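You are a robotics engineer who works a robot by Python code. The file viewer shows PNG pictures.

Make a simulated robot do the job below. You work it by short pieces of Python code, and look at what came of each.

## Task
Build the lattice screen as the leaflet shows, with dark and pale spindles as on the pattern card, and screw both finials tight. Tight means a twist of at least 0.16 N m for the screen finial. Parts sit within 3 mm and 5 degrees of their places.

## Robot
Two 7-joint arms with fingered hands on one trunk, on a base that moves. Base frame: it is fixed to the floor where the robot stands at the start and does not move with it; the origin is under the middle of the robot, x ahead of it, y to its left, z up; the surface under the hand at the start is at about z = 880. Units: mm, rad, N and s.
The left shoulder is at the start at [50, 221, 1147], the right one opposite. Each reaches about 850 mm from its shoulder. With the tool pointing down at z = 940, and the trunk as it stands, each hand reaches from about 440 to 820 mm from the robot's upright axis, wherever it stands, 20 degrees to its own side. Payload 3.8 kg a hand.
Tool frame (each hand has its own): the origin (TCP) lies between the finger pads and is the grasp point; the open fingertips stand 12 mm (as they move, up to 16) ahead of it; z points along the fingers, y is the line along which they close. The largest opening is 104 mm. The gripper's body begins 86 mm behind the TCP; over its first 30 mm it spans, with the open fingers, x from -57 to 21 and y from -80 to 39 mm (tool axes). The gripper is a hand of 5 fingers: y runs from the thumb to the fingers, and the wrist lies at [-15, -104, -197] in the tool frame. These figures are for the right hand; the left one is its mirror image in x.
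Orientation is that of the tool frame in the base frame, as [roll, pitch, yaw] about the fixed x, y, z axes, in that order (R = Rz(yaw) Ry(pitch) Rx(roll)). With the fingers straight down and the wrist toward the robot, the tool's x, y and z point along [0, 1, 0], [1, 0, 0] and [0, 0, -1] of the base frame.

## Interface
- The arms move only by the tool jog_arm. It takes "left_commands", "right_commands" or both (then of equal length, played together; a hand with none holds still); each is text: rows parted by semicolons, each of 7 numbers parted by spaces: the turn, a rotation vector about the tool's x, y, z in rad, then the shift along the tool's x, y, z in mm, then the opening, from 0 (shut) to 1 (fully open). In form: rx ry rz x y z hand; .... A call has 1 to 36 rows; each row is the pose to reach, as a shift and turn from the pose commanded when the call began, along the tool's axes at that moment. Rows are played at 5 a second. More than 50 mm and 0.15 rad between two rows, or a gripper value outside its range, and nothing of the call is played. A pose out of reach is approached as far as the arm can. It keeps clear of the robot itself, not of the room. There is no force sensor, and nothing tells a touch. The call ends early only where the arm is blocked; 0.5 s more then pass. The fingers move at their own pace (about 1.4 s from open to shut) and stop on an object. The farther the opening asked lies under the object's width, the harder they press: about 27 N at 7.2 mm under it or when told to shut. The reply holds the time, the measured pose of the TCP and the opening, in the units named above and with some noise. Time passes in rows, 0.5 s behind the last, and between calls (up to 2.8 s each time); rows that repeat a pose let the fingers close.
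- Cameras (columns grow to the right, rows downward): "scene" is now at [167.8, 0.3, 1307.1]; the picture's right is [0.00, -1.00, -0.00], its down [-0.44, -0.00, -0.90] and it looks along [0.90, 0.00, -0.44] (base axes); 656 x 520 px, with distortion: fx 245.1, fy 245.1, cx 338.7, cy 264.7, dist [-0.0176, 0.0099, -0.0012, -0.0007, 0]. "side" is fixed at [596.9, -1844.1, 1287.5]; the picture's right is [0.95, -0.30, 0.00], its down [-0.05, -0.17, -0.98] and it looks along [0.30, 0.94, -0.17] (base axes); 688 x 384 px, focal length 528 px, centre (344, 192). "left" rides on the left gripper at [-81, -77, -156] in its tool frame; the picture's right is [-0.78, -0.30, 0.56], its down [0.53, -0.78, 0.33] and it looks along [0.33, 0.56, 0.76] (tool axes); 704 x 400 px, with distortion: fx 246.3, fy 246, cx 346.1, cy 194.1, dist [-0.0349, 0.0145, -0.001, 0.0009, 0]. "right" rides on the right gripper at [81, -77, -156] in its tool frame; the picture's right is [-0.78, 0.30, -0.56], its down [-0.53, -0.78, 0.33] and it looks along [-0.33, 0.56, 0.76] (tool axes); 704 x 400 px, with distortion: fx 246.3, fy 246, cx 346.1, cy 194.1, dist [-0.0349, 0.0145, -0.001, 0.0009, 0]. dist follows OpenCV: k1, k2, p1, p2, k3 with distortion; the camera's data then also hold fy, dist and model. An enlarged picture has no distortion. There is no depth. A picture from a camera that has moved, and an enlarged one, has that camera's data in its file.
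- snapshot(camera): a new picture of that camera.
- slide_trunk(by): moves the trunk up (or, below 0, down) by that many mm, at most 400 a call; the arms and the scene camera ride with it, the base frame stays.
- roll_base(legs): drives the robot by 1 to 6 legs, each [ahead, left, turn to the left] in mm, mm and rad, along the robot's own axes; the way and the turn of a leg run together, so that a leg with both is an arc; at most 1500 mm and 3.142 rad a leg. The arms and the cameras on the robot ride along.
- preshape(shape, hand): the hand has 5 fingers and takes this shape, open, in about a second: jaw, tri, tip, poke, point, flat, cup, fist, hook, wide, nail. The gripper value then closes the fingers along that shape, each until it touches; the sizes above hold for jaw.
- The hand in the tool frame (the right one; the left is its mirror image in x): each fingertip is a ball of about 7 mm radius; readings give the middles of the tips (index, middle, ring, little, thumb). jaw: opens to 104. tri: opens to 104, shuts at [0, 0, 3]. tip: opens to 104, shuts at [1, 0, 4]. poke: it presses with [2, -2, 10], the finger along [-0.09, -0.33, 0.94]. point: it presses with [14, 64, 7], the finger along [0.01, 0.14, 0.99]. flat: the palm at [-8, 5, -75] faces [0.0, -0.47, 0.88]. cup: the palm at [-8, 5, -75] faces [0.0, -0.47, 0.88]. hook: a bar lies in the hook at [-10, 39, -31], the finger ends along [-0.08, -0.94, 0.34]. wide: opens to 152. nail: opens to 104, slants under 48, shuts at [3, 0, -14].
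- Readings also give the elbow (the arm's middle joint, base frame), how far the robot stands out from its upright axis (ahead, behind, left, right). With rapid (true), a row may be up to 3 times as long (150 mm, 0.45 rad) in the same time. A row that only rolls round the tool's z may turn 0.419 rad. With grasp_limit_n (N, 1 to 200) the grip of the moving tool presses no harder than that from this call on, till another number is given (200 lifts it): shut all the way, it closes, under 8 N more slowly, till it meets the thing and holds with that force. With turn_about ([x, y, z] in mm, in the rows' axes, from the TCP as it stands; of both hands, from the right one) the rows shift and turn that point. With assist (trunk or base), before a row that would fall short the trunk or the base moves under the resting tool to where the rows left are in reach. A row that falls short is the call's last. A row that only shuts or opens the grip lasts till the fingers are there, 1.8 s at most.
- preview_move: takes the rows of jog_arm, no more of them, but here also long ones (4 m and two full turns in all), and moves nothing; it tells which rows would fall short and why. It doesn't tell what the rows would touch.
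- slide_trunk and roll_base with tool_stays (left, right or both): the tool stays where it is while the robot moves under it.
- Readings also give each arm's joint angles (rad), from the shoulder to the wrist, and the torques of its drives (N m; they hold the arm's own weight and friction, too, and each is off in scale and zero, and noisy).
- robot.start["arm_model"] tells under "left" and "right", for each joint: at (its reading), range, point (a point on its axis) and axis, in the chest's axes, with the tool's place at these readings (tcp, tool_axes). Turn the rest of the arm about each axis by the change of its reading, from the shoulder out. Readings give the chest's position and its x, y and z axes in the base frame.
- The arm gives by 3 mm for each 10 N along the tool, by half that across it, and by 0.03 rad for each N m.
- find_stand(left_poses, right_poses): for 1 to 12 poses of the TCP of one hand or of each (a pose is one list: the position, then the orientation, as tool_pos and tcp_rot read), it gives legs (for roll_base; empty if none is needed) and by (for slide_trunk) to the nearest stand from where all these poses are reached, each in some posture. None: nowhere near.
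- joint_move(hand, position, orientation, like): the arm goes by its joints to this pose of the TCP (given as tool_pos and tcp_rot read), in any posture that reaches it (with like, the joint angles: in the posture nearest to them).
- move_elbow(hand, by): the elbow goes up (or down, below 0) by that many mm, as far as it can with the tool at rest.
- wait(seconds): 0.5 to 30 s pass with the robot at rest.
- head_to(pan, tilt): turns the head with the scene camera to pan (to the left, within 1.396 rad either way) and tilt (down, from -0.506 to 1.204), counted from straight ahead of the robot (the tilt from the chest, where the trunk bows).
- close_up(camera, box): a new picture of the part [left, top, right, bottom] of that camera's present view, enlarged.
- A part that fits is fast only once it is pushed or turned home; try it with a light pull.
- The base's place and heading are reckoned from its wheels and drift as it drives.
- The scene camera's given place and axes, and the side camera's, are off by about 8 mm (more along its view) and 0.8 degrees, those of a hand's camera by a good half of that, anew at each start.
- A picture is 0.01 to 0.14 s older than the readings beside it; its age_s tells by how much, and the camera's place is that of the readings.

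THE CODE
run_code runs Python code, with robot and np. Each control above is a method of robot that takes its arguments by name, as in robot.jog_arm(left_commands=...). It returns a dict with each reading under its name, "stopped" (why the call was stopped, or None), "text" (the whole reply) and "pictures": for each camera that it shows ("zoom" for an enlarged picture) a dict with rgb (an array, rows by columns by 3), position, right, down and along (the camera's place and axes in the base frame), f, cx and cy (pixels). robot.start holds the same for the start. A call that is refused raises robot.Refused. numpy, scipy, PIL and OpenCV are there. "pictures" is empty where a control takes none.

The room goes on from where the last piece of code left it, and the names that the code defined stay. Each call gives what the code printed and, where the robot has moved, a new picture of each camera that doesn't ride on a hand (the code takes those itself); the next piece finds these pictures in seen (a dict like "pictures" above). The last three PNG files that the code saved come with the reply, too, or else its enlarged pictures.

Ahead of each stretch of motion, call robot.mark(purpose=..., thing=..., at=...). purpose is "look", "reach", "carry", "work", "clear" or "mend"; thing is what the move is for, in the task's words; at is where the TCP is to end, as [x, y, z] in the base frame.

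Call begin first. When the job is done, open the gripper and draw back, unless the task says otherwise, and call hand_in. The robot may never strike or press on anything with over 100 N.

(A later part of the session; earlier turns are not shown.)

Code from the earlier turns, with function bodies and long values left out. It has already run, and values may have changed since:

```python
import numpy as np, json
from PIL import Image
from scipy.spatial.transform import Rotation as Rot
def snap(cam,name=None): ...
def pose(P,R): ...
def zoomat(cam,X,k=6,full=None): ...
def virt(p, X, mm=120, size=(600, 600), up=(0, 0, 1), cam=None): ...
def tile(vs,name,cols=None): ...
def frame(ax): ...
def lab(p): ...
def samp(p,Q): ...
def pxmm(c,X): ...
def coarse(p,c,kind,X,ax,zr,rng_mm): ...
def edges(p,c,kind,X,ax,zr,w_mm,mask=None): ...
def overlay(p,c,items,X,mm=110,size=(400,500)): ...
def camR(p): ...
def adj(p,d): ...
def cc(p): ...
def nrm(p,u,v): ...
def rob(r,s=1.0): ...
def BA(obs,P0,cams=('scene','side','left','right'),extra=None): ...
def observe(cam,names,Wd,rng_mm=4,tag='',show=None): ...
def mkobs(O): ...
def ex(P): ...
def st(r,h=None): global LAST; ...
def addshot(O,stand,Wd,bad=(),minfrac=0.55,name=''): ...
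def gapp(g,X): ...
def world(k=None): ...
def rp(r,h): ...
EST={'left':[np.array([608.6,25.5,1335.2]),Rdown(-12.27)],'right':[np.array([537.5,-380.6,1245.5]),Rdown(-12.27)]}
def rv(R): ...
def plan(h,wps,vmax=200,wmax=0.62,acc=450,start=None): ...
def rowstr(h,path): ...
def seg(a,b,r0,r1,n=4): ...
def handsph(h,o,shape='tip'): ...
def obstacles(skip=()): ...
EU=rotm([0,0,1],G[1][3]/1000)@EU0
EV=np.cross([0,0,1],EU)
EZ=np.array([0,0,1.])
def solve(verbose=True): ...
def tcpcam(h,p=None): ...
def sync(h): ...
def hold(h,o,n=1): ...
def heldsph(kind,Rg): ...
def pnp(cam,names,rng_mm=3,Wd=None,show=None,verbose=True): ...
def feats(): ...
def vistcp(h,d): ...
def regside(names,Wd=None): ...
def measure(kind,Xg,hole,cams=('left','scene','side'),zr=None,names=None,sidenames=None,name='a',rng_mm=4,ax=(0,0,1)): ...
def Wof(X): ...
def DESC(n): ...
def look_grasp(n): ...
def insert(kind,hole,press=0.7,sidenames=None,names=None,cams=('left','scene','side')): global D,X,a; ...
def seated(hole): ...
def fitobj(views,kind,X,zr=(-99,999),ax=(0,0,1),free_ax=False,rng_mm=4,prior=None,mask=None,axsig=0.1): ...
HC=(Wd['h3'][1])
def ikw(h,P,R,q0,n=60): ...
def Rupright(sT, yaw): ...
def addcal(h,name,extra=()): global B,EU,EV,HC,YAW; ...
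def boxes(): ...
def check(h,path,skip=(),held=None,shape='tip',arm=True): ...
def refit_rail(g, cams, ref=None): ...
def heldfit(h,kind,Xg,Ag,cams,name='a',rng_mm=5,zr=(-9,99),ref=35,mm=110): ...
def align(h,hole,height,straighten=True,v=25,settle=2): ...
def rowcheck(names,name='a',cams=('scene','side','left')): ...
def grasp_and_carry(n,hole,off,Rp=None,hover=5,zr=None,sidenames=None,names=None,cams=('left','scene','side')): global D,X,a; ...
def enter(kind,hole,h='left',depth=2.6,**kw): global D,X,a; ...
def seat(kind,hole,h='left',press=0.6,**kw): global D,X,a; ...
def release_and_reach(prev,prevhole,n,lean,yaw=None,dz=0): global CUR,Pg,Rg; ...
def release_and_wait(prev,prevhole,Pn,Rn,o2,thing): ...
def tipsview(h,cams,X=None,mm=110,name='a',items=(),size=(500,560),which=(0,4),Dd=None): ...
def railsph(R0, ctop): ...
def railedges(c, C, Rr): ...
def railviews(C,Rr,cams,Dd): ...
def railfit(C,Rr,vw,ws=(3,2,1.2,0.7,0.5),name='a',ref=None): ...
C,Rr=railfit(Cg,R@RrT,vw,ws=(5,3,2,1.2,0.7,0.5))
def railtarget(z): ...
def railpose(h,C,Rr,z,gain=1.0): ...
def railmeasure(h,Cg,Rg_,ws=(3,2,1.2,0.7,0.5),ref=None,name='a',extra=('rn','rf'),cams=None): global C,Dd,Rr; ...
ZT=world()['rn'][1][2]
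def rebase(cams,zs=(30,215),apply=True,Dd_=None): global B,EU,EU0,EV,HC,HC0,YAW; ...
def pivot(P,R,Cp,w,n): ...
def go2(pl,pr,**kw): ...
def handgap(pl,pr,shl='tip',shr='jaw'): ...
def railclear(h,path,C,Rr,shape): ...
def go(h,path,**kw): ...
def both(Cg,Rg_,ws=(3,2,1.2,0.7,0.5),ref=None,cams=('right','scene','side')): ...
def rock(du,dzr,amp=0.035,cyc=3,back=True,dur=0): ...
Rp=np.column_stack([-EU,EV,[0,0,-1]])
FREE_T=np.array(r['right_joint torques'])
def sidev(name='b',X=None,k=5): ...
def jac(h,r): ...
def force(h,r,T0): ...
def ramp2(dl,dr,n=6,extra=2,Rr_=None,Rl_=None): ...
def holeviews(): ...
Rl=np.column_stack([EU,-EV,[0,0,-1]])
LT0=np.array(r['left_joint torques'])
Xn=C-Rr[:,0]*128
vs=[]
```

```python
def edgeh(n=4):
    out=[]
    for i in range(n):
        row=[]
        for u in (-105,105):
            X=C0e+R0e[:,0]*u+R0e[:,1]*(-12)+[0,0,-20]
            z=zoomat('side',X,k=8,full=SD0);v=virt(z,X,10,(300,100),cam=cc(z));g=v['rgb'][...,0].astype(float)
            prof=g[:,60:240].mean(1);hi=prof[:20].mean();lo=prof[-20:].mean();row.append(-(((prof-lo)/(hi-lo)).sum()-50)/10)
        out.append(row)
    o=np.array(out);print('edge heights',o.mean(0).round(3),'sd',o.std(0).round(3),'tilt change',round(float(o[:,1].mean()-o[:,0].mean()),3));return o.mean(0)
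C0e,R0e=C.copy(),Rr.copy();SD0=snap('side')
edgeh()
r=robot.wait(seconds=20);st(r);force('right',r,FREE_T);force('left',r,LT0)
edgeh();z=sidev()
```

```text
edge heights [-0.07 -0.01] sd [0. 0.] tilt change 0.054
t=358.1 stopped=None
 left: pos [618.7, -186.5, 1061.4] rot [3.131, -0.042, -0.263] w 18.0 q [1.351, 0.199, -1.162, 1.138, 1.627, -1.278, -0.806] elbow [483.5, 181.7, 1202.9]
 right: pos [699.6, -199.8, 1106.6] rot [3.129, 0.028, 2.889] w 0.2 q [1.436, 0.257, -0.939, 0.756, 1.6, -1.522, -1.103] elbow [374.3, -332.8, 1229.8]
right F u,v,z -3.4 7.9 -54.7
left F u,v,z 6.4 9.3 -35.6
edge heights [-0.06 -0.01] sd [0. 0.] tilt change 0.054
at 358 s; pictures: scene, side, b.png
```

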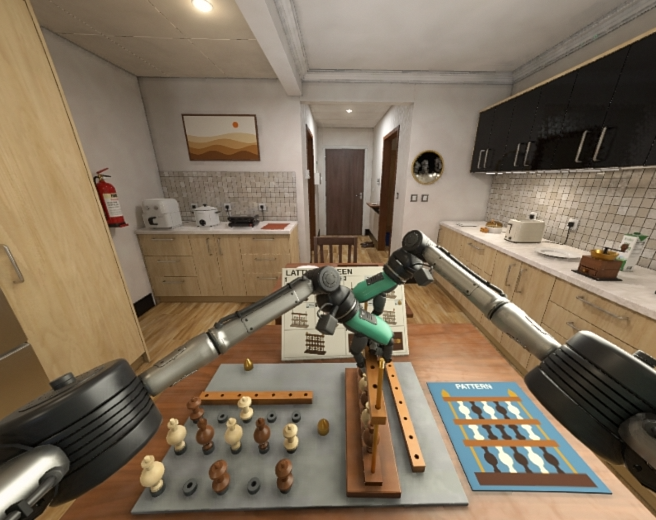

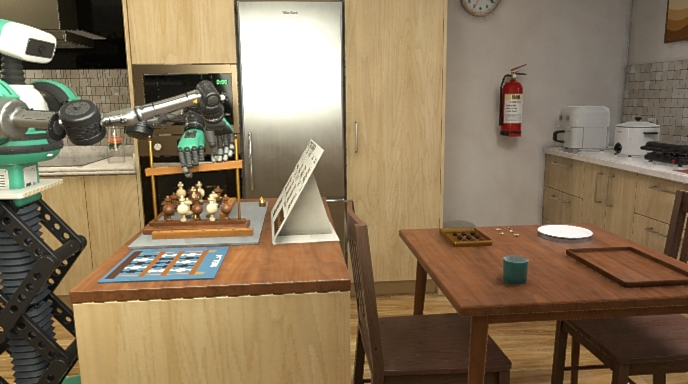

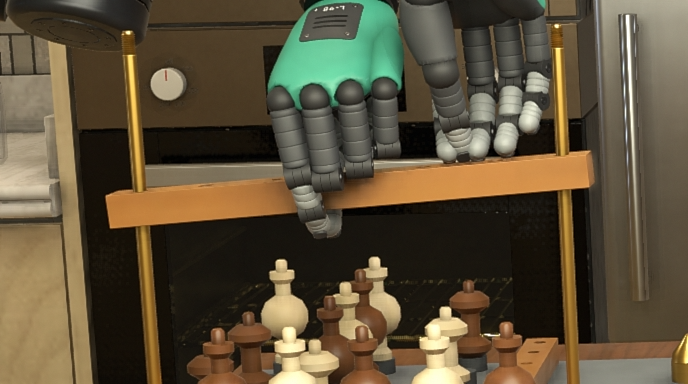

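```python
def nearoff(name='c'):
    Xn=C-Rr[:,0]*128;vs=[]
    for cam in ('left','scene','right'):
        z=zoomat(cam,Xn,k=8);vs.append(virt(z,Xn,22,(440,440),cam=cc(z)))
    tile(vs,name,cols=3)
# roll: hand top toward -v  => rotation about +EU by +angle (z -> -v)
ang=np.radians(8);Rw=Rot.from_rotvec(EU*ang).as_matrix();print(Rw@EZ,EV)
piv=EST['left'][0]+[0,0,29]
Pn=piv+Rw@(EST['left'][0]-piv)-EV*7+[0,0,2.5]
handgap([(Pn+[0,0,22],Rw@Rl,0.1)],[(EST['right'][0]+[0,0,22],Rp,0.0)])
r=ramp2(Pn-EST['left'][0],-EV*5+[0,0,0.5],n=6,extra=3,Rl_=Rw@Rl)
edgeh(1);both(C,Rr,ref=HC[2]+70);nearoff()
```

```text
[-0.03 -0.13  0.99] [ 0.25  0.97 -0.  ]
  hand gap (-1.7, 0, (np.int64(58), np.int64(9)))
t=360.0 stopped=None
 left: pos [619.1, -187.6, 1060.6] rot [-3.013, -0.041, -0.267] w 16.0 q [1.415, 0.122, -1.222, 1.061, 1.569, -1.351, -0.763] elbow [482.9, 160.6, 1214.1]
 right: pos [699.6, -200.1, 1106.6] rot [3.128, 0.027, 2.889] w 0.2 q [1.435, 0.262, -0.935, 0.759, 1.602, -1.524, -1.107] elbow [372.5, -332.4, 1229.0]
   left meas-est [-6.95 -4.67 20.82] [-21.17 -36.8  -15.88] torques [0.91, 7.38, -5.51, -5.32, -3.68, -0.87, -0.03]
   right meas-est [-5.03  2.36 22.1 ] [  6.43 -29.54  -1.06] torques [-8.1, 0.61, -10.12, -3.38, -2.68, -1.82, -0.38]
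right F u,v,z -4.0 0.6 -53.4
left F u,v,z 8.1 5.3 -32.2
[[6.8, -1.6, 2.4], [-10.5, 1.2, 2.1], [-27.9, 4.2, 0.9], [-42.3, 5.5, -11.9], [-2.1, 1.9, 0.1]] [[-2.1, 0.1, -2.2], [8.5, -0.7, -61.8], [26.2, -5.0, -65.0], [36.8, -4.8, -70.6], [-1.5, -18.2, 2.2]]
edge heights [-0.08 -0.01] sd [0. 0.] tilt change 0.067
  pnp right 8 noise [-1.04 -1.04  0.37  0.4  -1.48 -0.26] med 0.05 bad []
  pnp scene 24 noise [ 0.13  0.22 -0.44  0.18 -0.29 -0.06] med 0.11 bad []
  rail 634 / 976 near hole-rod [ 1.24 -1.37 75.25] far [ 0.6  -1.44 93.33] roll deg 0.04
  vis-est [-5.34  3.97 21.12] top centre in tool [65.29 -5.49 10.01] rail x in tool [-99.9   -0.05  -4.42]
   left tips in rail [array([-19.43,  -4.28, -30.02]), array([-18.6 ,  14.42, -32.08])]
   right tips in rail [array([58.77,  3.86,  5.06]), array([93.5 ,  9.68,  5.09]), array([108.45,  10.85,  17.26]), array([67.76,  7.35,  7.  ])]
at 360 s; pictures: scene, side, a.png, b.png, c.png
```

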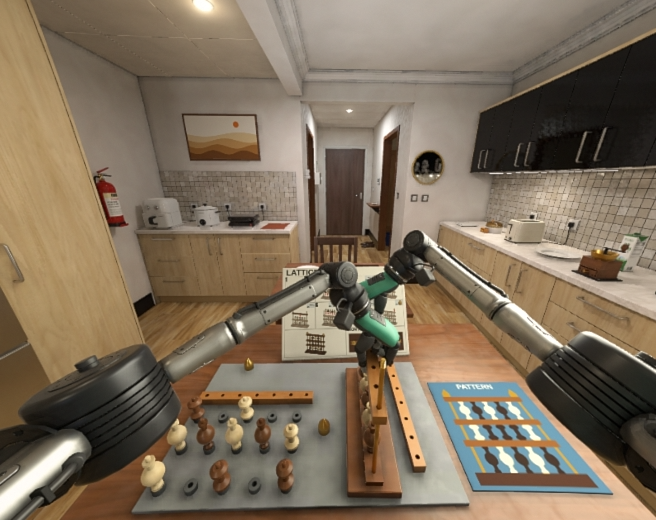

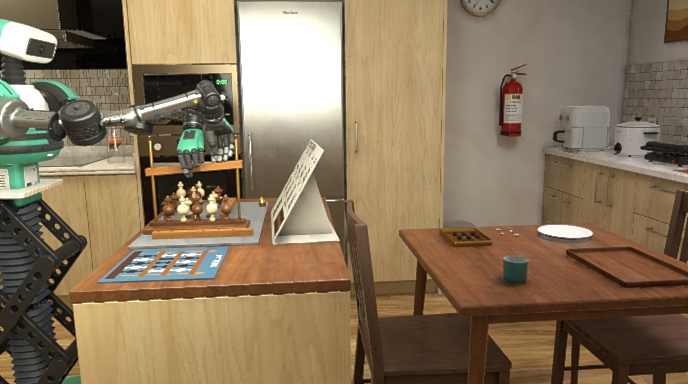

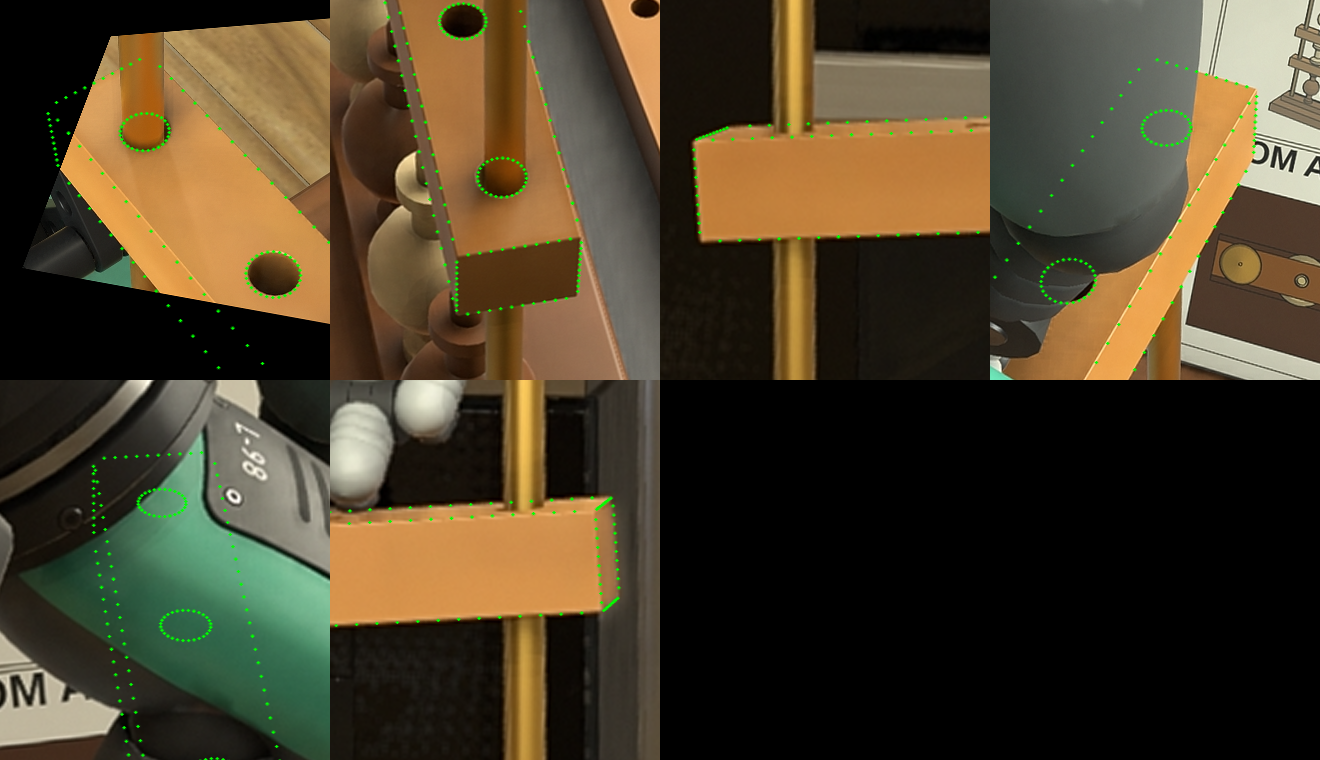

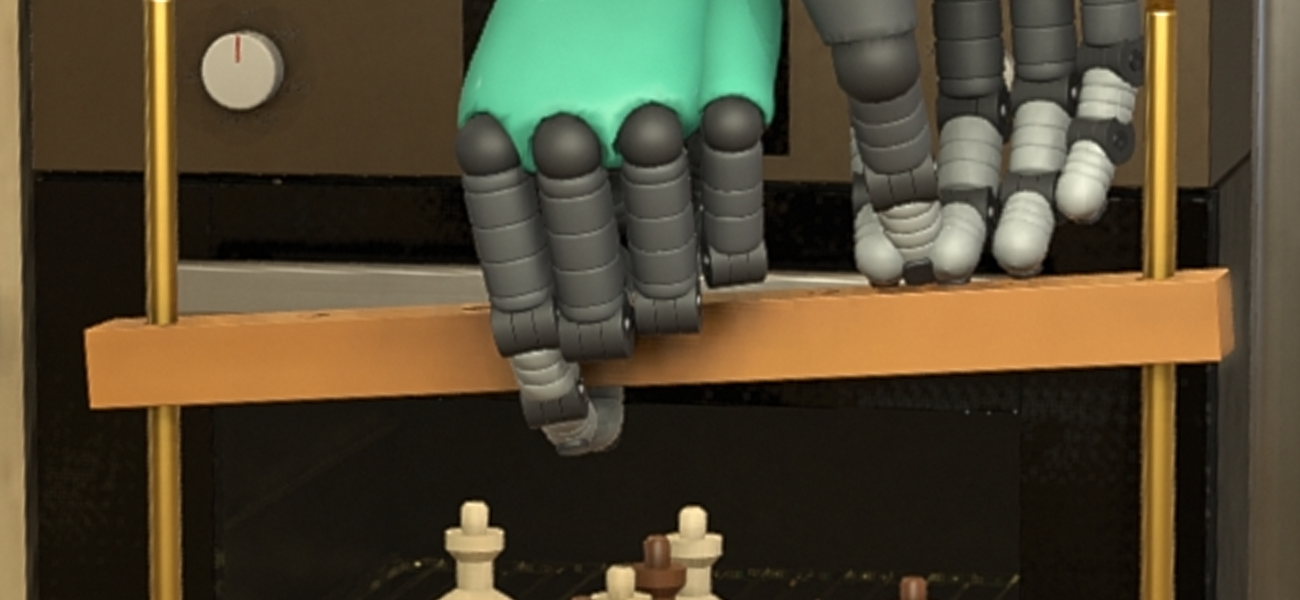

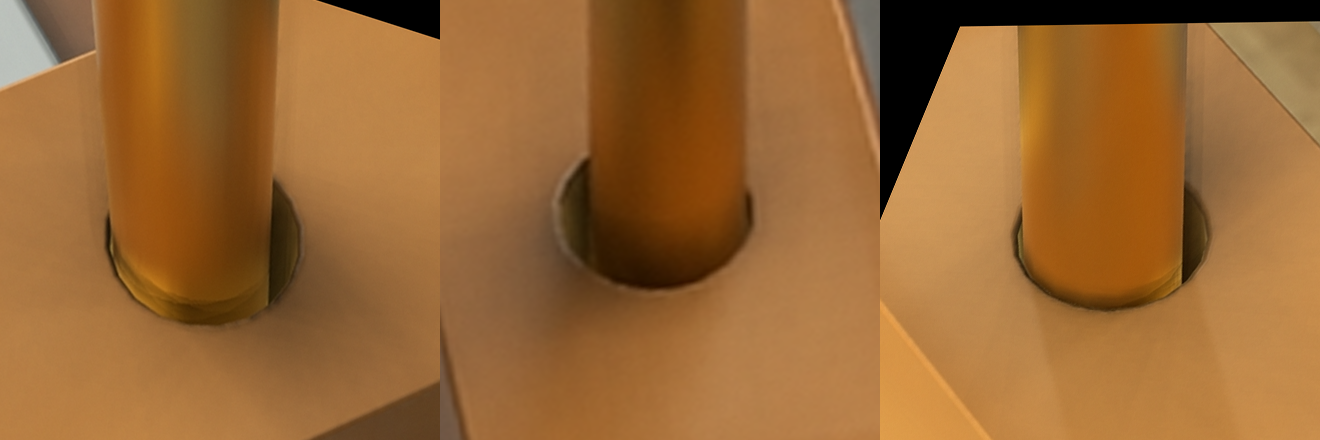

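```python
Cb=C.copy();Xrod=Cb+Rr[:,0]*128;Xrod=Xrod+EU*0.0
def top(u,v=0): return Cb+Rr[:,0]*u+EV*v
def rodgap(h,P,R,o,shape):
    S=handsph(h,o,shape);q=S[:,:3]@R.T+P;d=np.hypot(np.linalg.norm((q-Xrod)[:,:2],axis=1),np.maximum(q[:,2]-ZT,0))-S[:,3]-4;return round(float(d.min()),1),int(d.argmin())
def Rpress(yaw,lean,pit):
    return Rot.from_rotvec(-EZ*np.radians(yaw)).as_matrix()@Rot.from_rotvec(EV*np.radians(pit)).as_matrix()@Rot.from_rotvec(EU*np.radians(lean)).as_matrix()@Rp
q0=np.array(LAST['right_joint angles'])
PLn=top(58)+[0,0,-29];print('left',ikw('left',PLn,Rl,np.array(LAST['left_joint angles']))[:3],ikw('left',PLn+[0,0,-26],Rl,np.array(LAST['left_joint angles']))[:3],rodgap('left',PLn,Rl,0.1,'tip'),rodgap('left',PLn+[0,0,-26],Rl,0.1,'tip'))
import io,contextlib
for yaw in (0,10,20,30):
  for lean in (15,25,33):
    for pit in (0,8):
        R=Rpress(yaw,lean,pit);tipc=top(139.5,3)+[0,0,6.5];P=tipc-R@np.array([0,5,3.5])
        q,e,m,el=ikw('right',P+[0,0,-26],R,q0,80)
        with contextlib.redirect_stdout(io.StringIO()): g=handgap([(PLn,Rl,0.1)],[(P,R,0)],'tip','tip')
        print(yaw,lean,pit,'rod',rodgap('right',P,R,0,'tip'),rodgap('right',P+[0,0,-26],R,0,'tip'),'hands',g,'ik',e,m,q.round(2))
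```

```text
left (array([ 1.49, -0.18, -0.94,  0.34,  1.51, -1.41, -1.18]), 12.5, 0.23) (array([ 1.45, -0.17, -0.95,  0.34,  1.51, -1.38, -1.2 ]), 13.2, 0.23) (9.3, 55) (9.3, 55)
0 15 0 rod (-7.0, 8) (-15.3, 9) hands 5.8 ik 53.1 0.12 [ 1.52  0.08 -0.76  0.16  1.65 -1.51 -1.51]
0 15 8 rod (-0.2, 8) (-3.8, 9) hands 14.6 ik 77.8 0.12 [ 1.52  0.08 -0.79  0.16  1.68 -1.58 -1.4 ]
0 25 0 rod (-10.4, 7) (-10.4, 7) hands 7.8 ik 54.1 0.12 [ 1.47  0.11 -0.63  0.16  1.7  -1.52 -1.57]
0 25 8 rod (-1.6, 7) (-1.6, 7) hands 16.3 ik 74.3 0.12 [ 1.47  0.11 -0.66  0.16  1.74 -1.57 -1.45]
0 33 0 rod (-7.3, 5) (-7.3, 5) hands 7.6 ik 56.7 0.12 [ 1.43  0.13 -0.52  0.16  1.75 -1.54 -1.62]
0 33 8 rod (-0.2, 5) (-0.2, 5) hands 16.3 ik 72.9 0.12 [ 1.43  0.13 -0.56  0.16  1.78 -1.57 -1.49]
10 15 0 rod (-5.5, 8) (-13.6, 44) hands 5.0 ik 23.8 0.12 [ 1.51  0.07 -0.69  0.16  1.57 -1.4  -1.4 ]
10 15 8 rod (0.2, 8) (-4.2, 9) hands 10.0 ik 47.7 0.12 [ 1.51  0.08 -0.74  0.16  1.64 -1.47 -1.3 ]
10 25 0 rod (-10.1, 7) (-10.1, 7) hands 6.4 ik 20.2 0.12 [ 1.46  0.1  -0.51  0.16  1.59 -1.4  -1.49]
10 25 8 rod (-2.0, 7) (-2.3, 8) hands 9.8 ik 39.9 0.12 [ 1.46  0.11 -0.58  0.16  1.67 -1.45 -1.37]
10 33 0 rod (-7.3, 7) (-7.3, 7) hands 5.7 ik 19.9 0.12 [ 1.41  0.12 -0.37  0.16  1.61 -1.41 -1.56]
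10 33 8 rod (-0.9, 7) (-0.9, 7) hands 9.6 ik 35.8 0.12 [ 1.41  0.12 -0.45  0.16  1.69 -1.44 -1.43]
20 15 0 rod (-4.0, 8) (-15.5, 44) hands -2.9 ik 0.0 0.42 [ 1.4   0.17 -0.68  0.45  1.51 -1.27 -1.13]
20 15 8 rod (-0.9, 10) (-4.7, 9) hands 2.6 ik 17.9 0.12 [ 1.51  0.08 -0.65  0.16  1.54 -1.35 -1.19]
20 25 0 rod (-9.4, 8) (-11.4, 8) hands -1.7 ik 0.0 0.57 [ 1.26  0.23 -0.54  0.6   1.56 -1.24 -1.18]
20 25 8 rod (-2.9, 8) (-3.9, 8) hands 1.9 ik 6.2 0.25 [ 1.39  0.12 -0.38  0.29  1.45 -1.33 -1.22]
20 33 0 rod (-9.4, 7) (-9.4, 7) hands 0.4 ik 0.0 0.61 [ 1.17  0.22 -0.4   0.64  1.59 -1.23 -1.26]
20 33 8 rod (-2.6, 7) (-2.6, 7) hands 2.6 ik 0.0 0.28 [ 1.32  0.14 -0.3   0.32  1.53 -1.31 -1.3 ]
30 15 0 rod (-2.4, 8) (-17.4, 44) hands -10.9 ik 0.0 0.72 [ 1.27  0.32 -0.78  0.83  1.47 -1.13 -0.79]
30 15 8 rod (-2.8, 10) (-5.2, 9) hands -5.3 ik 0.0 0.54 [ 1.34  0.22 -0.71  0.58  1.51 -1.22 -0.85]
30 25 0 rod (-10.0, 8) (-12.5, 8) hands -10.0 ik 0.0 0.74 [ 1.12  0.34 -0.61  0.94  1.49 -1.06 -0.87]
30 25 8 rod (-4.4, 8) (-5.6, 8) hands -6.3 ik 0.0 0.69 [ 1.18  0.29 -0.56  0.78  1.53 -1.14 -0.87]
30 33 0 rod (-11.3, 7) (-11.3, 7) hands -7.5 ik 0.0 0.73 [ 1.01  0.32 -0.46  0.99  1.52 -1.02 -0.98]
30 33 8 rod (-4.4, 7) (-4.4, 7) hands -5.2 ik 0.0 0.69 [ 1.06  0.29 -0.43  0.87  1.55 -1.09 -0.94]
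at 360 s; pictures: none, as the robot has not moved
```

```python
l=snap('left');rr=snap('right');tile([l,rr],'a',cols=1)
z=robot.close_up(camera='side',box=[0,150,400,384])['pictures']['zoom'];Image.fromarray(z['rgb']).save('b.png')
print(robot.start['text'][:1800])
```

```text
clock: 0.0
left_tool_pos: [464.1, 125.0, 1225.3]
left_tcp_rot: [3.142, 0.002, 1.571]
left_grip_width: 103.4
left_shape: jaw
left_fingertips: [[-5.5, 58.6, 3.8], [12.5, 59.3, 3.5], [28.3, 59.6, 0.9], [42.3, 57.1, -18.6], [-0.1, -59.6, 1.9]]
left_joint angles: [1.885, 0.653, -0.902, 1.848, 1.286, -2.005, 1.007]
left_joint torques: [13.45, -0.57, 6.32, -0.5, -0.58, 0.52, -0.01]
left_elbow: [289.8, 376.9, 1206.0]
right_tool_pos: [480.9, -285.9, 1135.9]
right_tcp_rot: [-3.141, -0.001, 1.571]
right_grip_width: 103.7
right_shape: jaw
right_fingertips: [[6.1, 58.2, 2.8], [-10.7, 58.5, 3.3], [-27.9, 58.6, 0.0], [-43.9, 56.5, -18.7], [0.3, -59.1, 2.2]]
right_joint angles: [1.342, 1.086, -0.532, 2.011, -1.915, 1.808, -2.489]
right_joint torques: [13.93, 3.38, 8.49, 0.6, -0.3, -0.69, -0.19]
right_elbow: [199.7, -472.8, 1118.6]
trunk travel left (down, up): [-225.0, 231.0]
robot x, y, heading: [-4.4, -1.9, -0.0]
stands out: [557.0, 316.0, 458.0, 551.0]
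chest position: [10.9, 1.0, 1152.3]
chest axes: [[0.99, 0.0, -0.1411], [0.0, 1.0, 0.0], [0.1411, 0.0, 0.99]]
head pan, tilt: [0.003, 0.316]
at 360 s; pictures: a.png, b.png
```

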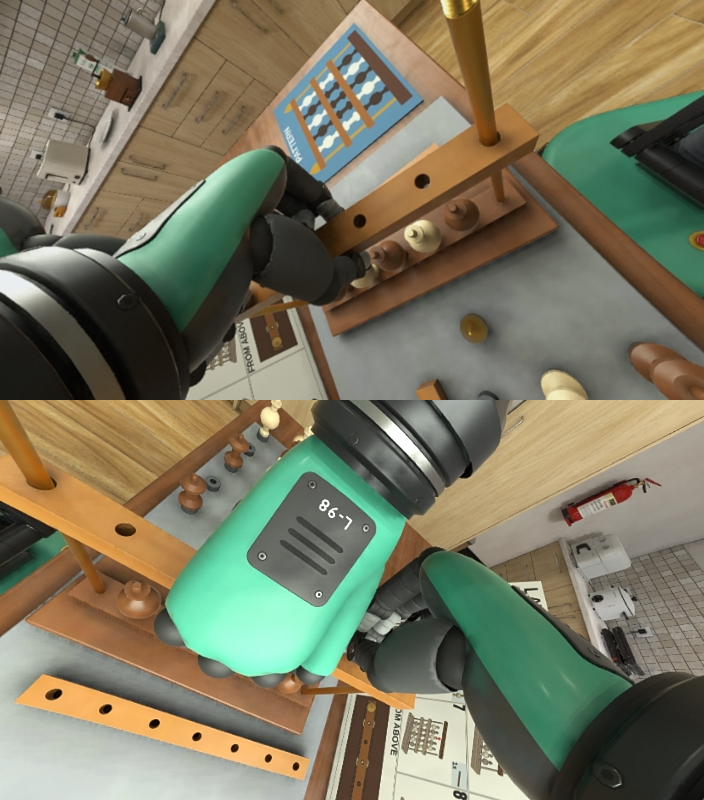

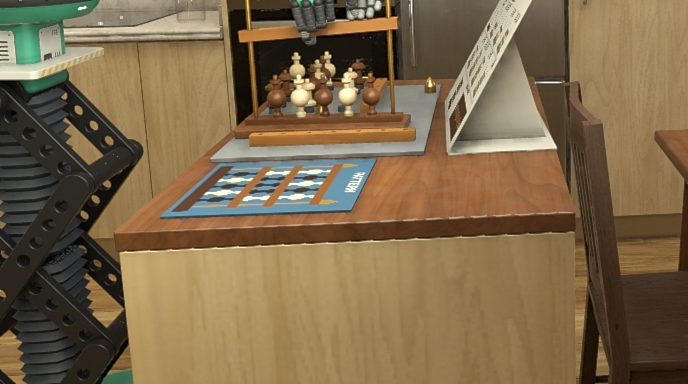

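```python
res=[]
ql=np.array(LAST['left_joint angles'])
SL=handsph('left',0.1,'tip')
def hgap(P1,R1,S1,P2,R2,S2):
    return float((np.linalg.norm((S1[:,:3]@R1.T+P1)[:,None]-(S2[:,:3]@R2.T+P2)[None],axis=2)-S1[:,3,None]-S2[None,:,3]).min())
SR=handsph('right',0,'tip')
for yaw in (0,10,20,30,40,50):
  for lean in (0,10,20,30):
    for pit in (0,-10,-20):
        R=Rpress(yaw,lean,pit)
        for u in np.arange(118,60,-2.0):
            P=top(u,0)+[0,0,6.5]-R@np.array([0,2,3.5])
            if min(rodgap('right',P+[0,0,dz],R,0,'tip')[0] for dz in (0,-13,-26))>=1.5: break
        best=None
        for ll in (0,12):
            RL_=Rot.from_rotvec(-EU*np.radians(ll)).as_matrix()@Rl
            for ul in np.arange(44,-100,-4.0):
                PL_=top(ul+11)-RL_@np.array([11,0,-29])
                if hgap(PL_,RL_,SL,P,R,SR)>=8: break
            f=55*(u+132.7)/265.4+38*(ul+11+132.7)/265.4
            if best is None or f>best[0]+1: best=(f,ul,ll)
        q,e,m,el=ikw('right',P+[0,0,-26],R,q0,40)
        res.append((round(best[0],1),yaw,lean,pit,u,best[1],best[2],e,m))
for x in sorted(res,reverse=True)[:30]: print(x)
```

```text
(np.float64(64.4), 50, 30, 0, np.float64(98.0), np.float64(-28.0), 12, 0.0, 0.95)
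(np.float64(63.1), 40, 30, -10, np.float64(92.0), np.float64(-28.0), 12, 0.0, 0.96)
(np.float64(62.9), 40, 30, 0, np.float64(88.0), np.float64(-24.0), 12, 0.0, 1.03)
(np.float64(62.9), 10, 30, -20, np.float64(88.0), np.float64(-24.0), 0, 0.0, 0.83)
(np.float64(62.5), 10, 10, -20, np.float64(86.0), np.float64(-24.0), 12, 0.0, 0.9)
(np.float64(62.5), 0, 30, -20, np.float64(86.0), np.float64(-24.0), 0, 0.0, 0.66)
(np.float64(62.5), 0, 20, -20, np.float64(86.0), np.float64(-24.0), 0, 0.0, 0.73)
(np.float64(62.0), 20, 20, -20, np.float64(84.0), np.float64(-24.0), 12, 0.0, 0.99)
(np.float64(62.0), 10, 20, -20, np.float64(84.0), np.float64(-24.0), 12, 0.0, 0.9)
(np.float64(61.9), 30, 30, -20, np.float64(86.0), np.float64(-28.0), 12, 0.0, 0.98)
(np.float64(61.9), 20, 30, -20, np.float64(86.0), np.float64(-28.0), 0, 0.0, 0.93)
(np.float64(61.9), 0, 0, -20, np.float64(86.0), np.float64(-28.0), 12, 0.0, 0.78)
(np.float64(61.5), 10, 20, -10, np.float64(76.0), np.float64(-16.0), 12, 0.0, 0.79)
(np.float64(61.4), 30, 30, 0, np.float64(78.0), np.float64(-20.0), 12, 0.0, 0.95)
(np.float64(61.4), 0, 20, -10, np.float64(78.0), np.float64(-20.0), 0, 0.0, 0.63)
(np.float64(61.4), 0, 0, -10, np.float64(78.0), np.float64(-20.0), 12, 0.0, 0.65)
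(np.float64(61.2), 30, 30, -10, np.float64(80.0), np.float64(-24.0), 12, 0.0, 1.0)
(np.float64(61.0), 10, 30, -10, np.float64(76.0), np.float64(-20.0), 0, 0.0, 0.78)
(np.float64(61.0), 0, 30, -10, np.float64(76.0), np.float64(-20.0), 0, 0.0, 0.59)
(np.float64(60.9), 10, 0, -20, np.float64(84.0), np.float64(-32.0), 0, 0.0, 0.85)
(np.float64(60.9), 0, 10, -20, np.float64(84.0), np.float64(-32.0), 0, 0.0, 0.78)
(np.float64(60.5), 20, 20, -10, np.float64(74.0), np.float64(-20.0), 12, 0.0, 0.95)
(np.float64(60.5), 20, 0, -20, np.float64(82.0), np.float64(-32.0), 0, 0.0, 0.89)
(np.float64(60.4), 20, 30, -10, np.float64(76.0), np.float64(-24.0), 0, 0.0, 0.91)
(np.float64(60.4), 10, 10, -10, np.float64(76.0), np.float64(-24.0), 0, 0.0, 0.78)
(np.float64(60.4), 10, 0, -10, np.float64(76.0), np.float64(-24.0), 0, 0.0, 0.73)
(np.float64(60.4), 0, 10, -10, np.float64(76.0), np.float64(-24.0), 0, 0.0, 0.65)
(np.float64(60.1), 50, 30, -10, np.float64(94.0), np.float64(-52.0), 0, 0.0, 0.87)
(np.float64(60.0), 20, 10, -10, np.float64(74.0), np.float64(-24.0), 12, 0.0, 0.89)
(np.float64(59.9), 40, 30, -20, np.float64(90.0), np.float64(-48.0), 12, 0.0, 0.88)
at 360 s; pictures: none, as the robot has not moved
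```

```python
P=np.array(LAST['right_tool_pos'])-EV*3;P[2]=1113
r=go('right',plan('right',[dict(P=P,R=Rp,v=35)])+[(P,Rp,0.0)]*2);force('right',r,FREE_T);force('left',r,LT0);print(r['right_joint torques'],r['left_fingertips'])
edgeh(1);both(C,Rr,ref=HC[2]+70);nearoff()
```

```text
t=361.8 stopped=None
 right: pos [694.0, -202.1, 1112.1] rot [-3.139, 0.008, 2.887] w 0.2 q [1.433, 0.281, -0.929, 0.803, 1.597, -1.557, -1.068] elbow [370.0, -338.1, 1227.9]
  rows 7 meas-est [-4.85  0.91 -0.9 ] [-4.51 -7.1  -3.26] tips [5.6, -0.1, 3.1] [-2.1, 1.9, 0.1]
right F u,v,z -1.5 -0.7 0.4
left F u,v,z 17.3 2.5 -34.4
[23.61, 0.13, 7.07, 5.38, 0.6, 0.33, -0.24] [[-2.7, -0.7, -2.6], [7.6, -2.4, -61.9], [26.2, -5.0, -65.0], [36.8, -4.8, -70.6], [-1.5, -18.2, 2.2]]
edge heights [-0.1  -0.03] sd [0. 0.] tilt change 0.067
  pnp right 8 noise [-0.93 -1.6   0.44 -0.92 -1.29 -0.47] med 0.06 bad []
  pnp scene 25 noise [ 0.14  0.22 -0.57  0.09 -0.27  0.05] med 0.1 bad []
  rail 694 / 977 near hole-rod [ 1.6  -1.38 75.22] far [ 0.96 -1.51 93.35] roll deg 0.21
  vis-est [-6.06  0.95 -3.03] top centre in tool [59.3  -0.41 15.9 ] rail x in tool [-99.78  -0.05  -6.64]
   left tips in rail [array([-20.13,  -3.43, -29.72]), array([-18.68,  14.51, -32.33])]
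   right tips in rail [array([54.43,  0.4 ,  9.21]), array([88.  ,  4.72,  9.14]), array([103.22,   6.11,  20.95]), array([62.31,  2.43, 11.67])]
at 397 s; pictures: scene, side, a.png, b.png, c.png
```

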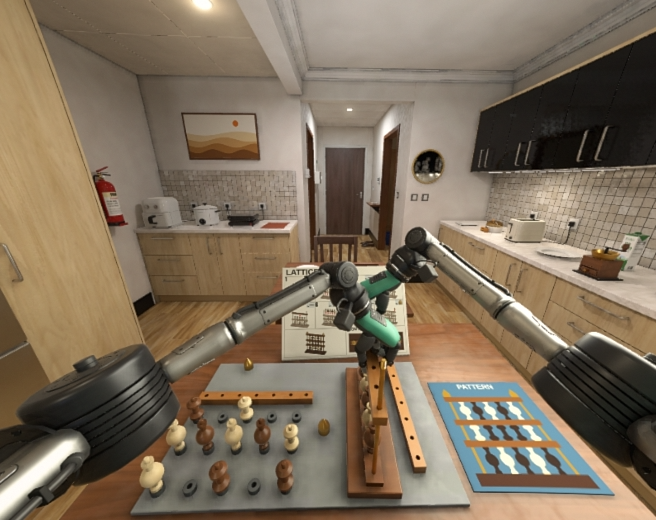

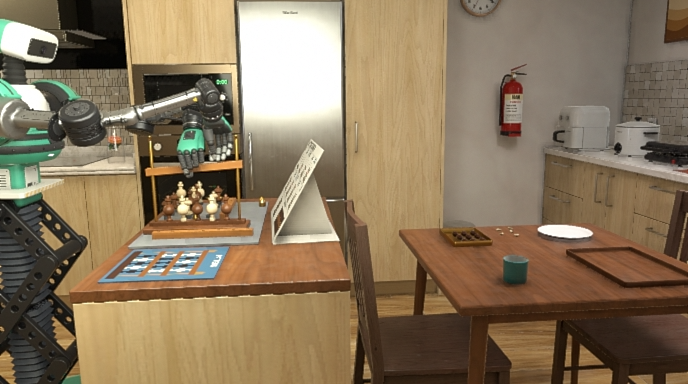

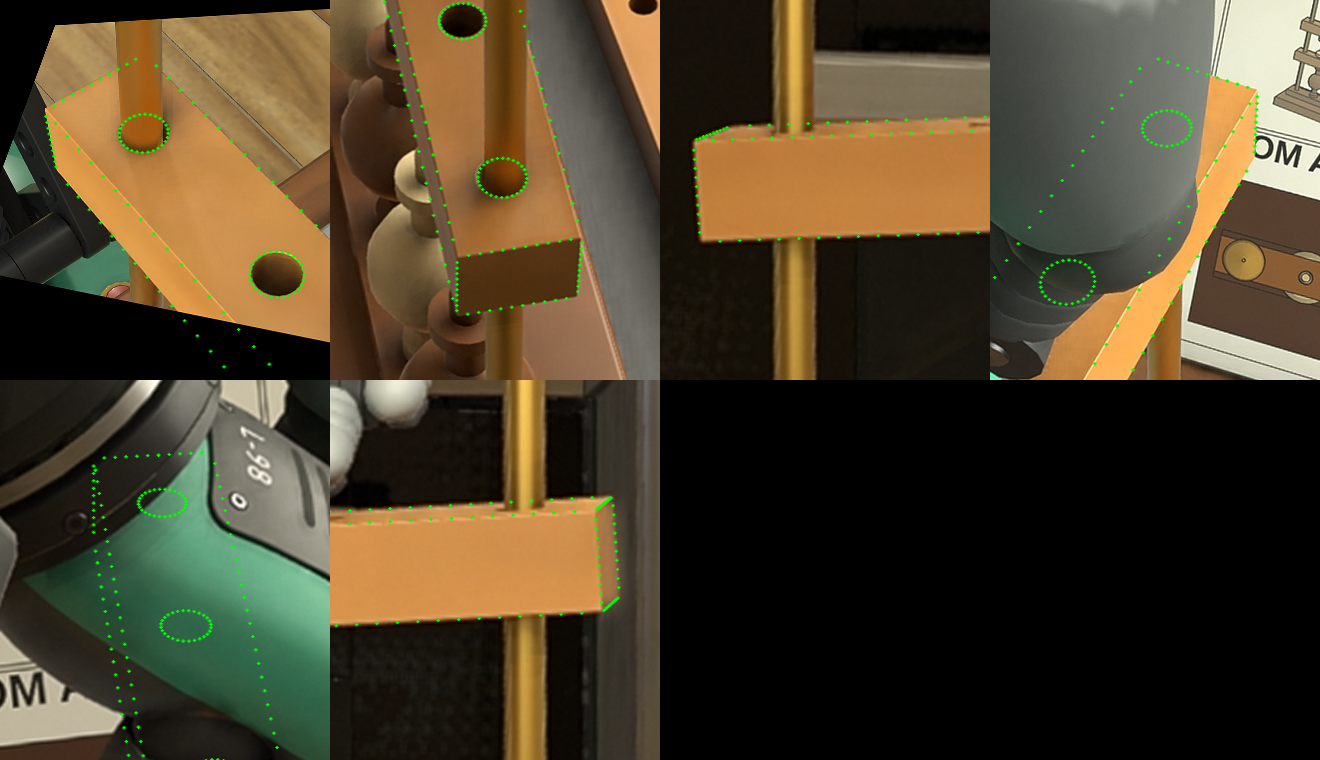

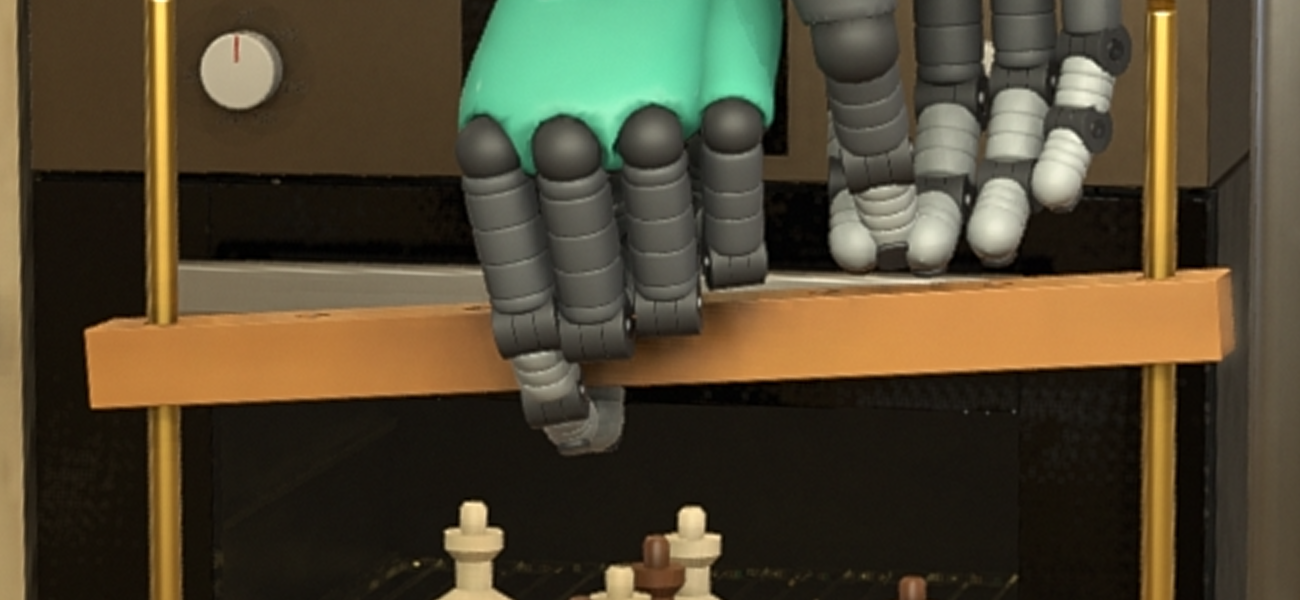

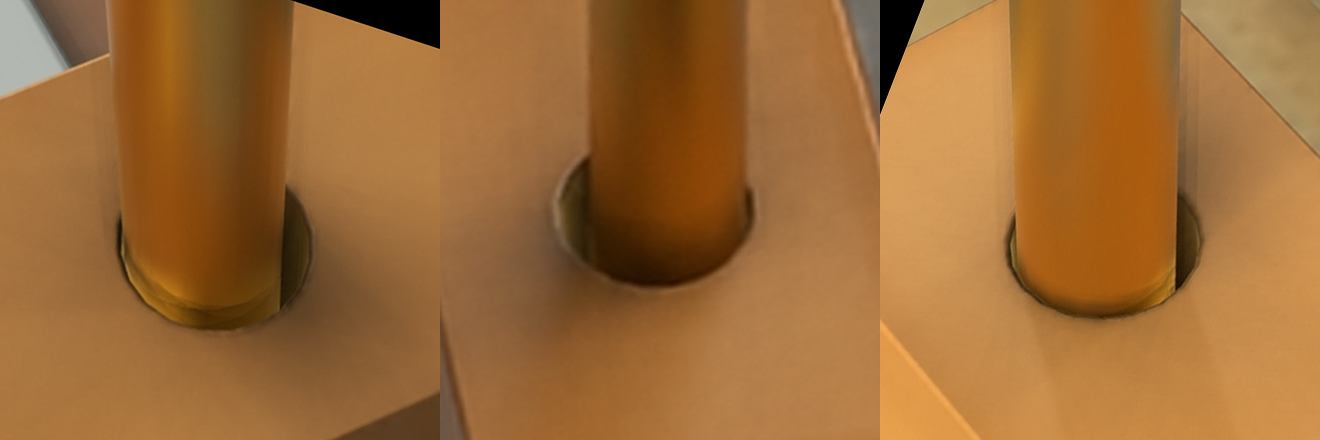

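```python
Ph=EST['right'][0]-EV*8+EU*2;Ph[2]=1112
Pr_=Ph-EV*5+EU*3;Pr_[2]=1086
pr=plan('right',[dict(P=Ph,R=Rp,v=30,r=2),dict(P=Pr_,R=Rp,v=20)]);pr+=[pr[-1]]*3;n=len(pr)
Pl0,Rl0=EST['left'];Rw=Rot.from_rotvec(EU*np.radians(4)).as_matrix();piv=Pl0+Rl0@np.array([0,0,-29]);Pl1=piv+Rw@(Pl0-piv)+[0,0,-1.5]-EV*2-EU*1
pl=[(Pl0+(Pl1-Pl0)*min(1,(i+1)/(n-3)),Rot.from_rotvec(EU*np.radians(4)*min(1,(i+1)/(n-3))).as_matrix()@Rl0,0.0) for i in range(n)]
r=go2(pl,pr);force('right',r,FREE_T);force('left',r,LT0);print(r['right_fingertips'],r['left_fingertips'])
edgeh(1);z=sidev()
Xn=C-Rr[:,0]*128;z=zoomat('scene',Xn,k=8);tile([virt(z,Xn,22,(440,440),cam=cc(z))],'c')
```

```text
t=401.4 stopped=None
 left: pos [619.3, -187.0, 1060.2] rot [-2.944, -0.04, -0.259] w 16.3 q [1.443, 0.08, -1.25, 1.019, 1.539, -1.384, -0.74] elbow [481.8, 147.8, 1222.1]
 right: pos [693.6, -209.0, 1107.1] rot [3.123, 0.023, 2.896] w 0.2 q [1.417, 0.29, -0.911, 0.789, 1.599, -1.548, -1.11] elbow [370.2, -341.4, 1225.3]
   left meas-est [-5.78 -4.31 21.57] [-21.56 -35.71  -7.89] torques [-1.5, 5.55, -6.56, -3.82, -2.45, -1.6, 0.11]
   right meas-est [-6.86  7.84 21.1 ] [ 12.36 -26.87   5.97] torques [-2.75, 6.12, -8.15, -4.85, -3.69, -0.65, -0.63]
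right F u,v,z 3.0 -6.8 -46.4
left F u,v,z 1.9 5.4 -34.7
[[6.0, -1.1, 3.6], [-12.0, 1.1, 2.2], [-27.9, 4.2, 0.9], [-42.3, 5.5, -11.9], [-2.1, 1.9, 0.1]] [[-4.6, -1.6, -3.2], [7.8, -2.2, -62.9], [26.2, -5.0, -65.0], [36.8, -4.8, -70.6], [-1.5, -18.2, 2.2]]
edge heights [-0.25 -0.18] sd [0. 0.] tilt change 0.072
at 401 s; pictures: scene, side, b.png, c.png
```

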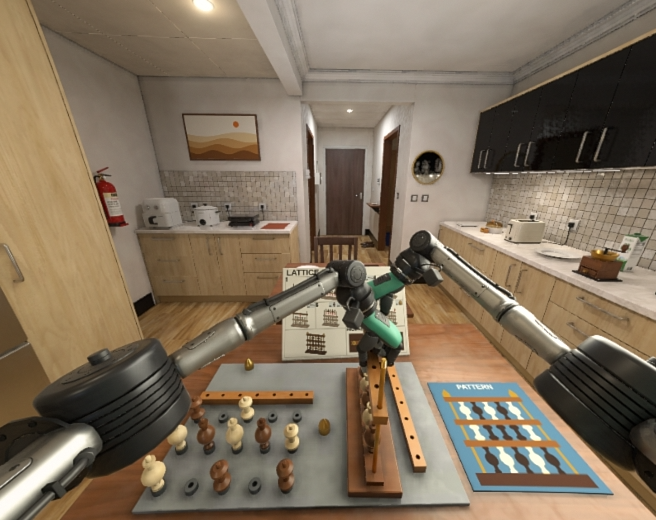

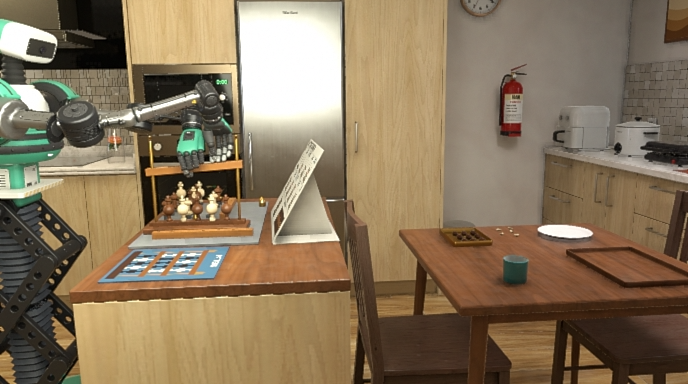

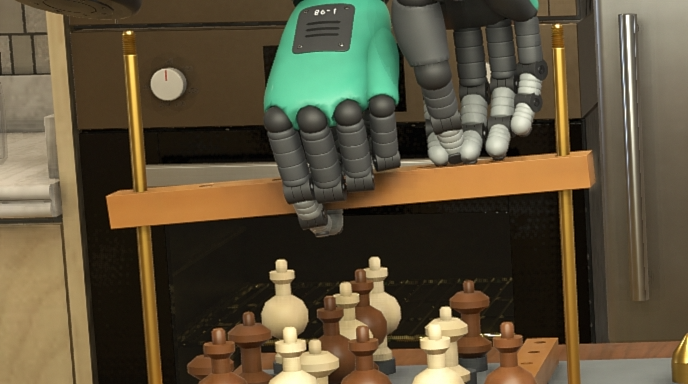

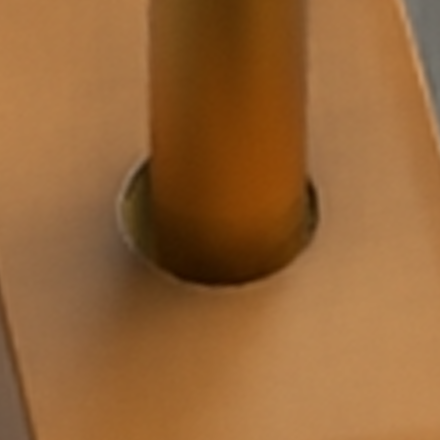

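```python
X=(np.array(LAST['left_tool_pos'])+np.array(LAST['right_tool_pos']))/2+[0,0,110]
vs=[]
for cam in ('side','scene','right'):
    z=zoomat(cam,X,k=3 if cam!='side' else 5);vs.append(virt(z,X,200,(440,500),cam=cc(z)))
tile(vs,'a',cols=3)
Pm,Rm=rp(LAST,'left');Pq,Rq=rp(LAST,'right');handgap([(Pm,Rm,0.1)],[(Pq,Rq,0)]);print(handsph('left',0.1,'tip')[56:60])
```

```text
hand gap (-2.5, 0, (np.int64(58), np.int64(9)))
[[  40.    -12.5  -105.     17.5 ]
 [  40.    -28.75 -113.5    18.25]
 [  40.    -45.   -122.     19.  ]
 [  15.    -54.   -143.     40.  ]]
at 401 s; pictures: a.png
```

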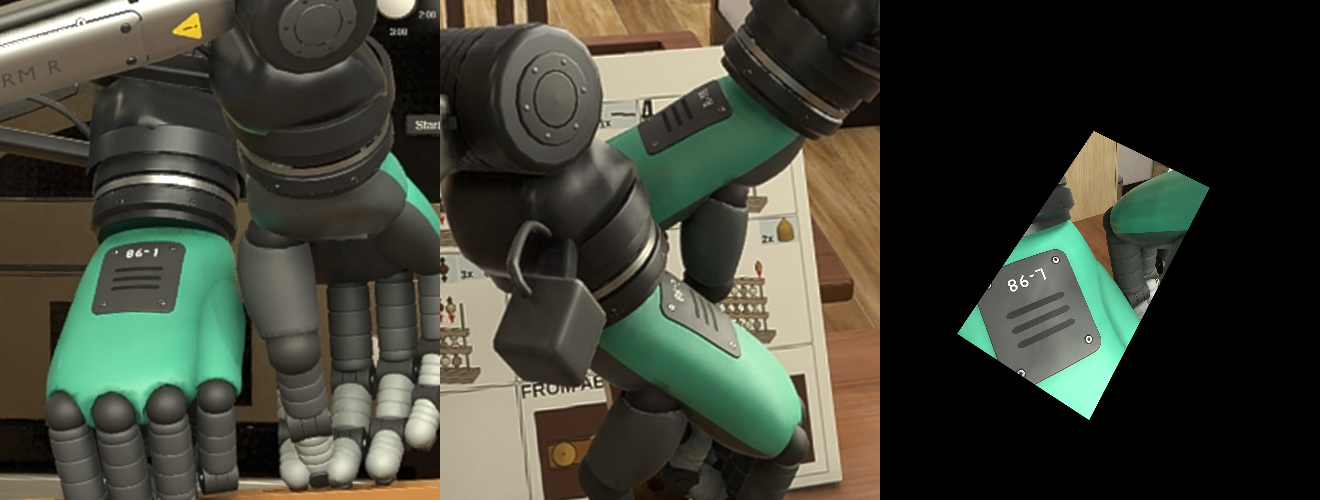

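```python
def rolled(h,deg,piv):
    P,R=EST[h];Rw=Rot.from_rotvec(EU*np.radians(deg)).as_matrix();pv=P+R@np.array(piv,float);return pv+Rw@(P-pv)-P,Rw@R
def holegap():
    Xn=C-Rr[:,0]*128;z=zoomat('scene',Xn,k=8);tile([virt(z,Xn,22,(440,440),cam=cc(z))],'c')
dl,Rl_=rolled('left',4,[0,8,-29]);dr,Rr_=rolled('right',3,[0,0,10])
r=ramp2(dl+[0,0,-1]-EV*2,dr+[0,0,-4]-EV*0,n=5,extra=3,Rl_=Rl_,Rr_=Rr_)
edgeh(1);z=sidev();holegap()
```

```text
t=403.1 stopped=None
 left: pos [620.5, -186.1, 1058.8] rot [-2.871, -0.038, -0.26] w 16.3 q [1.47, 0.035, -1.276, 0.967, 1.517, -1.422, -0.731] elbow [479.0, 131.3, 1229.3]
 right: pos [693.5, -209.3, 1106.9] rot [3.074, 0.026, 2.891] w 0.2 q [1.393, 0.309, -0.883, 0.805, 1.623, -1.531, -1.124] elbow [366.1, -347.0, 1218.5]
   left meas-est [-4.54 -3.25 20.13] [-17.99 -34.57  -8.82] torques [-2.02, 4.45, -6.07, -3.05, -1.95, -1.22, 0.1]
   right meas-est [-6.83  8.05 24.91] [  8.3  -28.97   0.95] torques [-8.28, 6.68, -10.88, -6.16, -4.47, -1.04, -0.68]
right F u,v,z 2.0 -6.8 -54.9
left F u,v,z 1.0 4.3 -35.3
[[6.0, -1.1, 3.6], [-12.0, 1.1, 2.2], [-27.9, 4.2, 0.9], [-42.3, 5.5, -11.9], [-2.1, 1.9, 0.1]] [[-3.7, -3.5, -2.9], [8.3, -2.5, -64.0], [26.2, -5.0, -65.0], [36.8, -4.8, -70.6], [-1.5, -18.2, 2.2]]
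edge heights [-0.33 -0.26] sd [0. 0.] tilt change 0.07
at 403 s; pictures: scene, side, b.png, c.png
```

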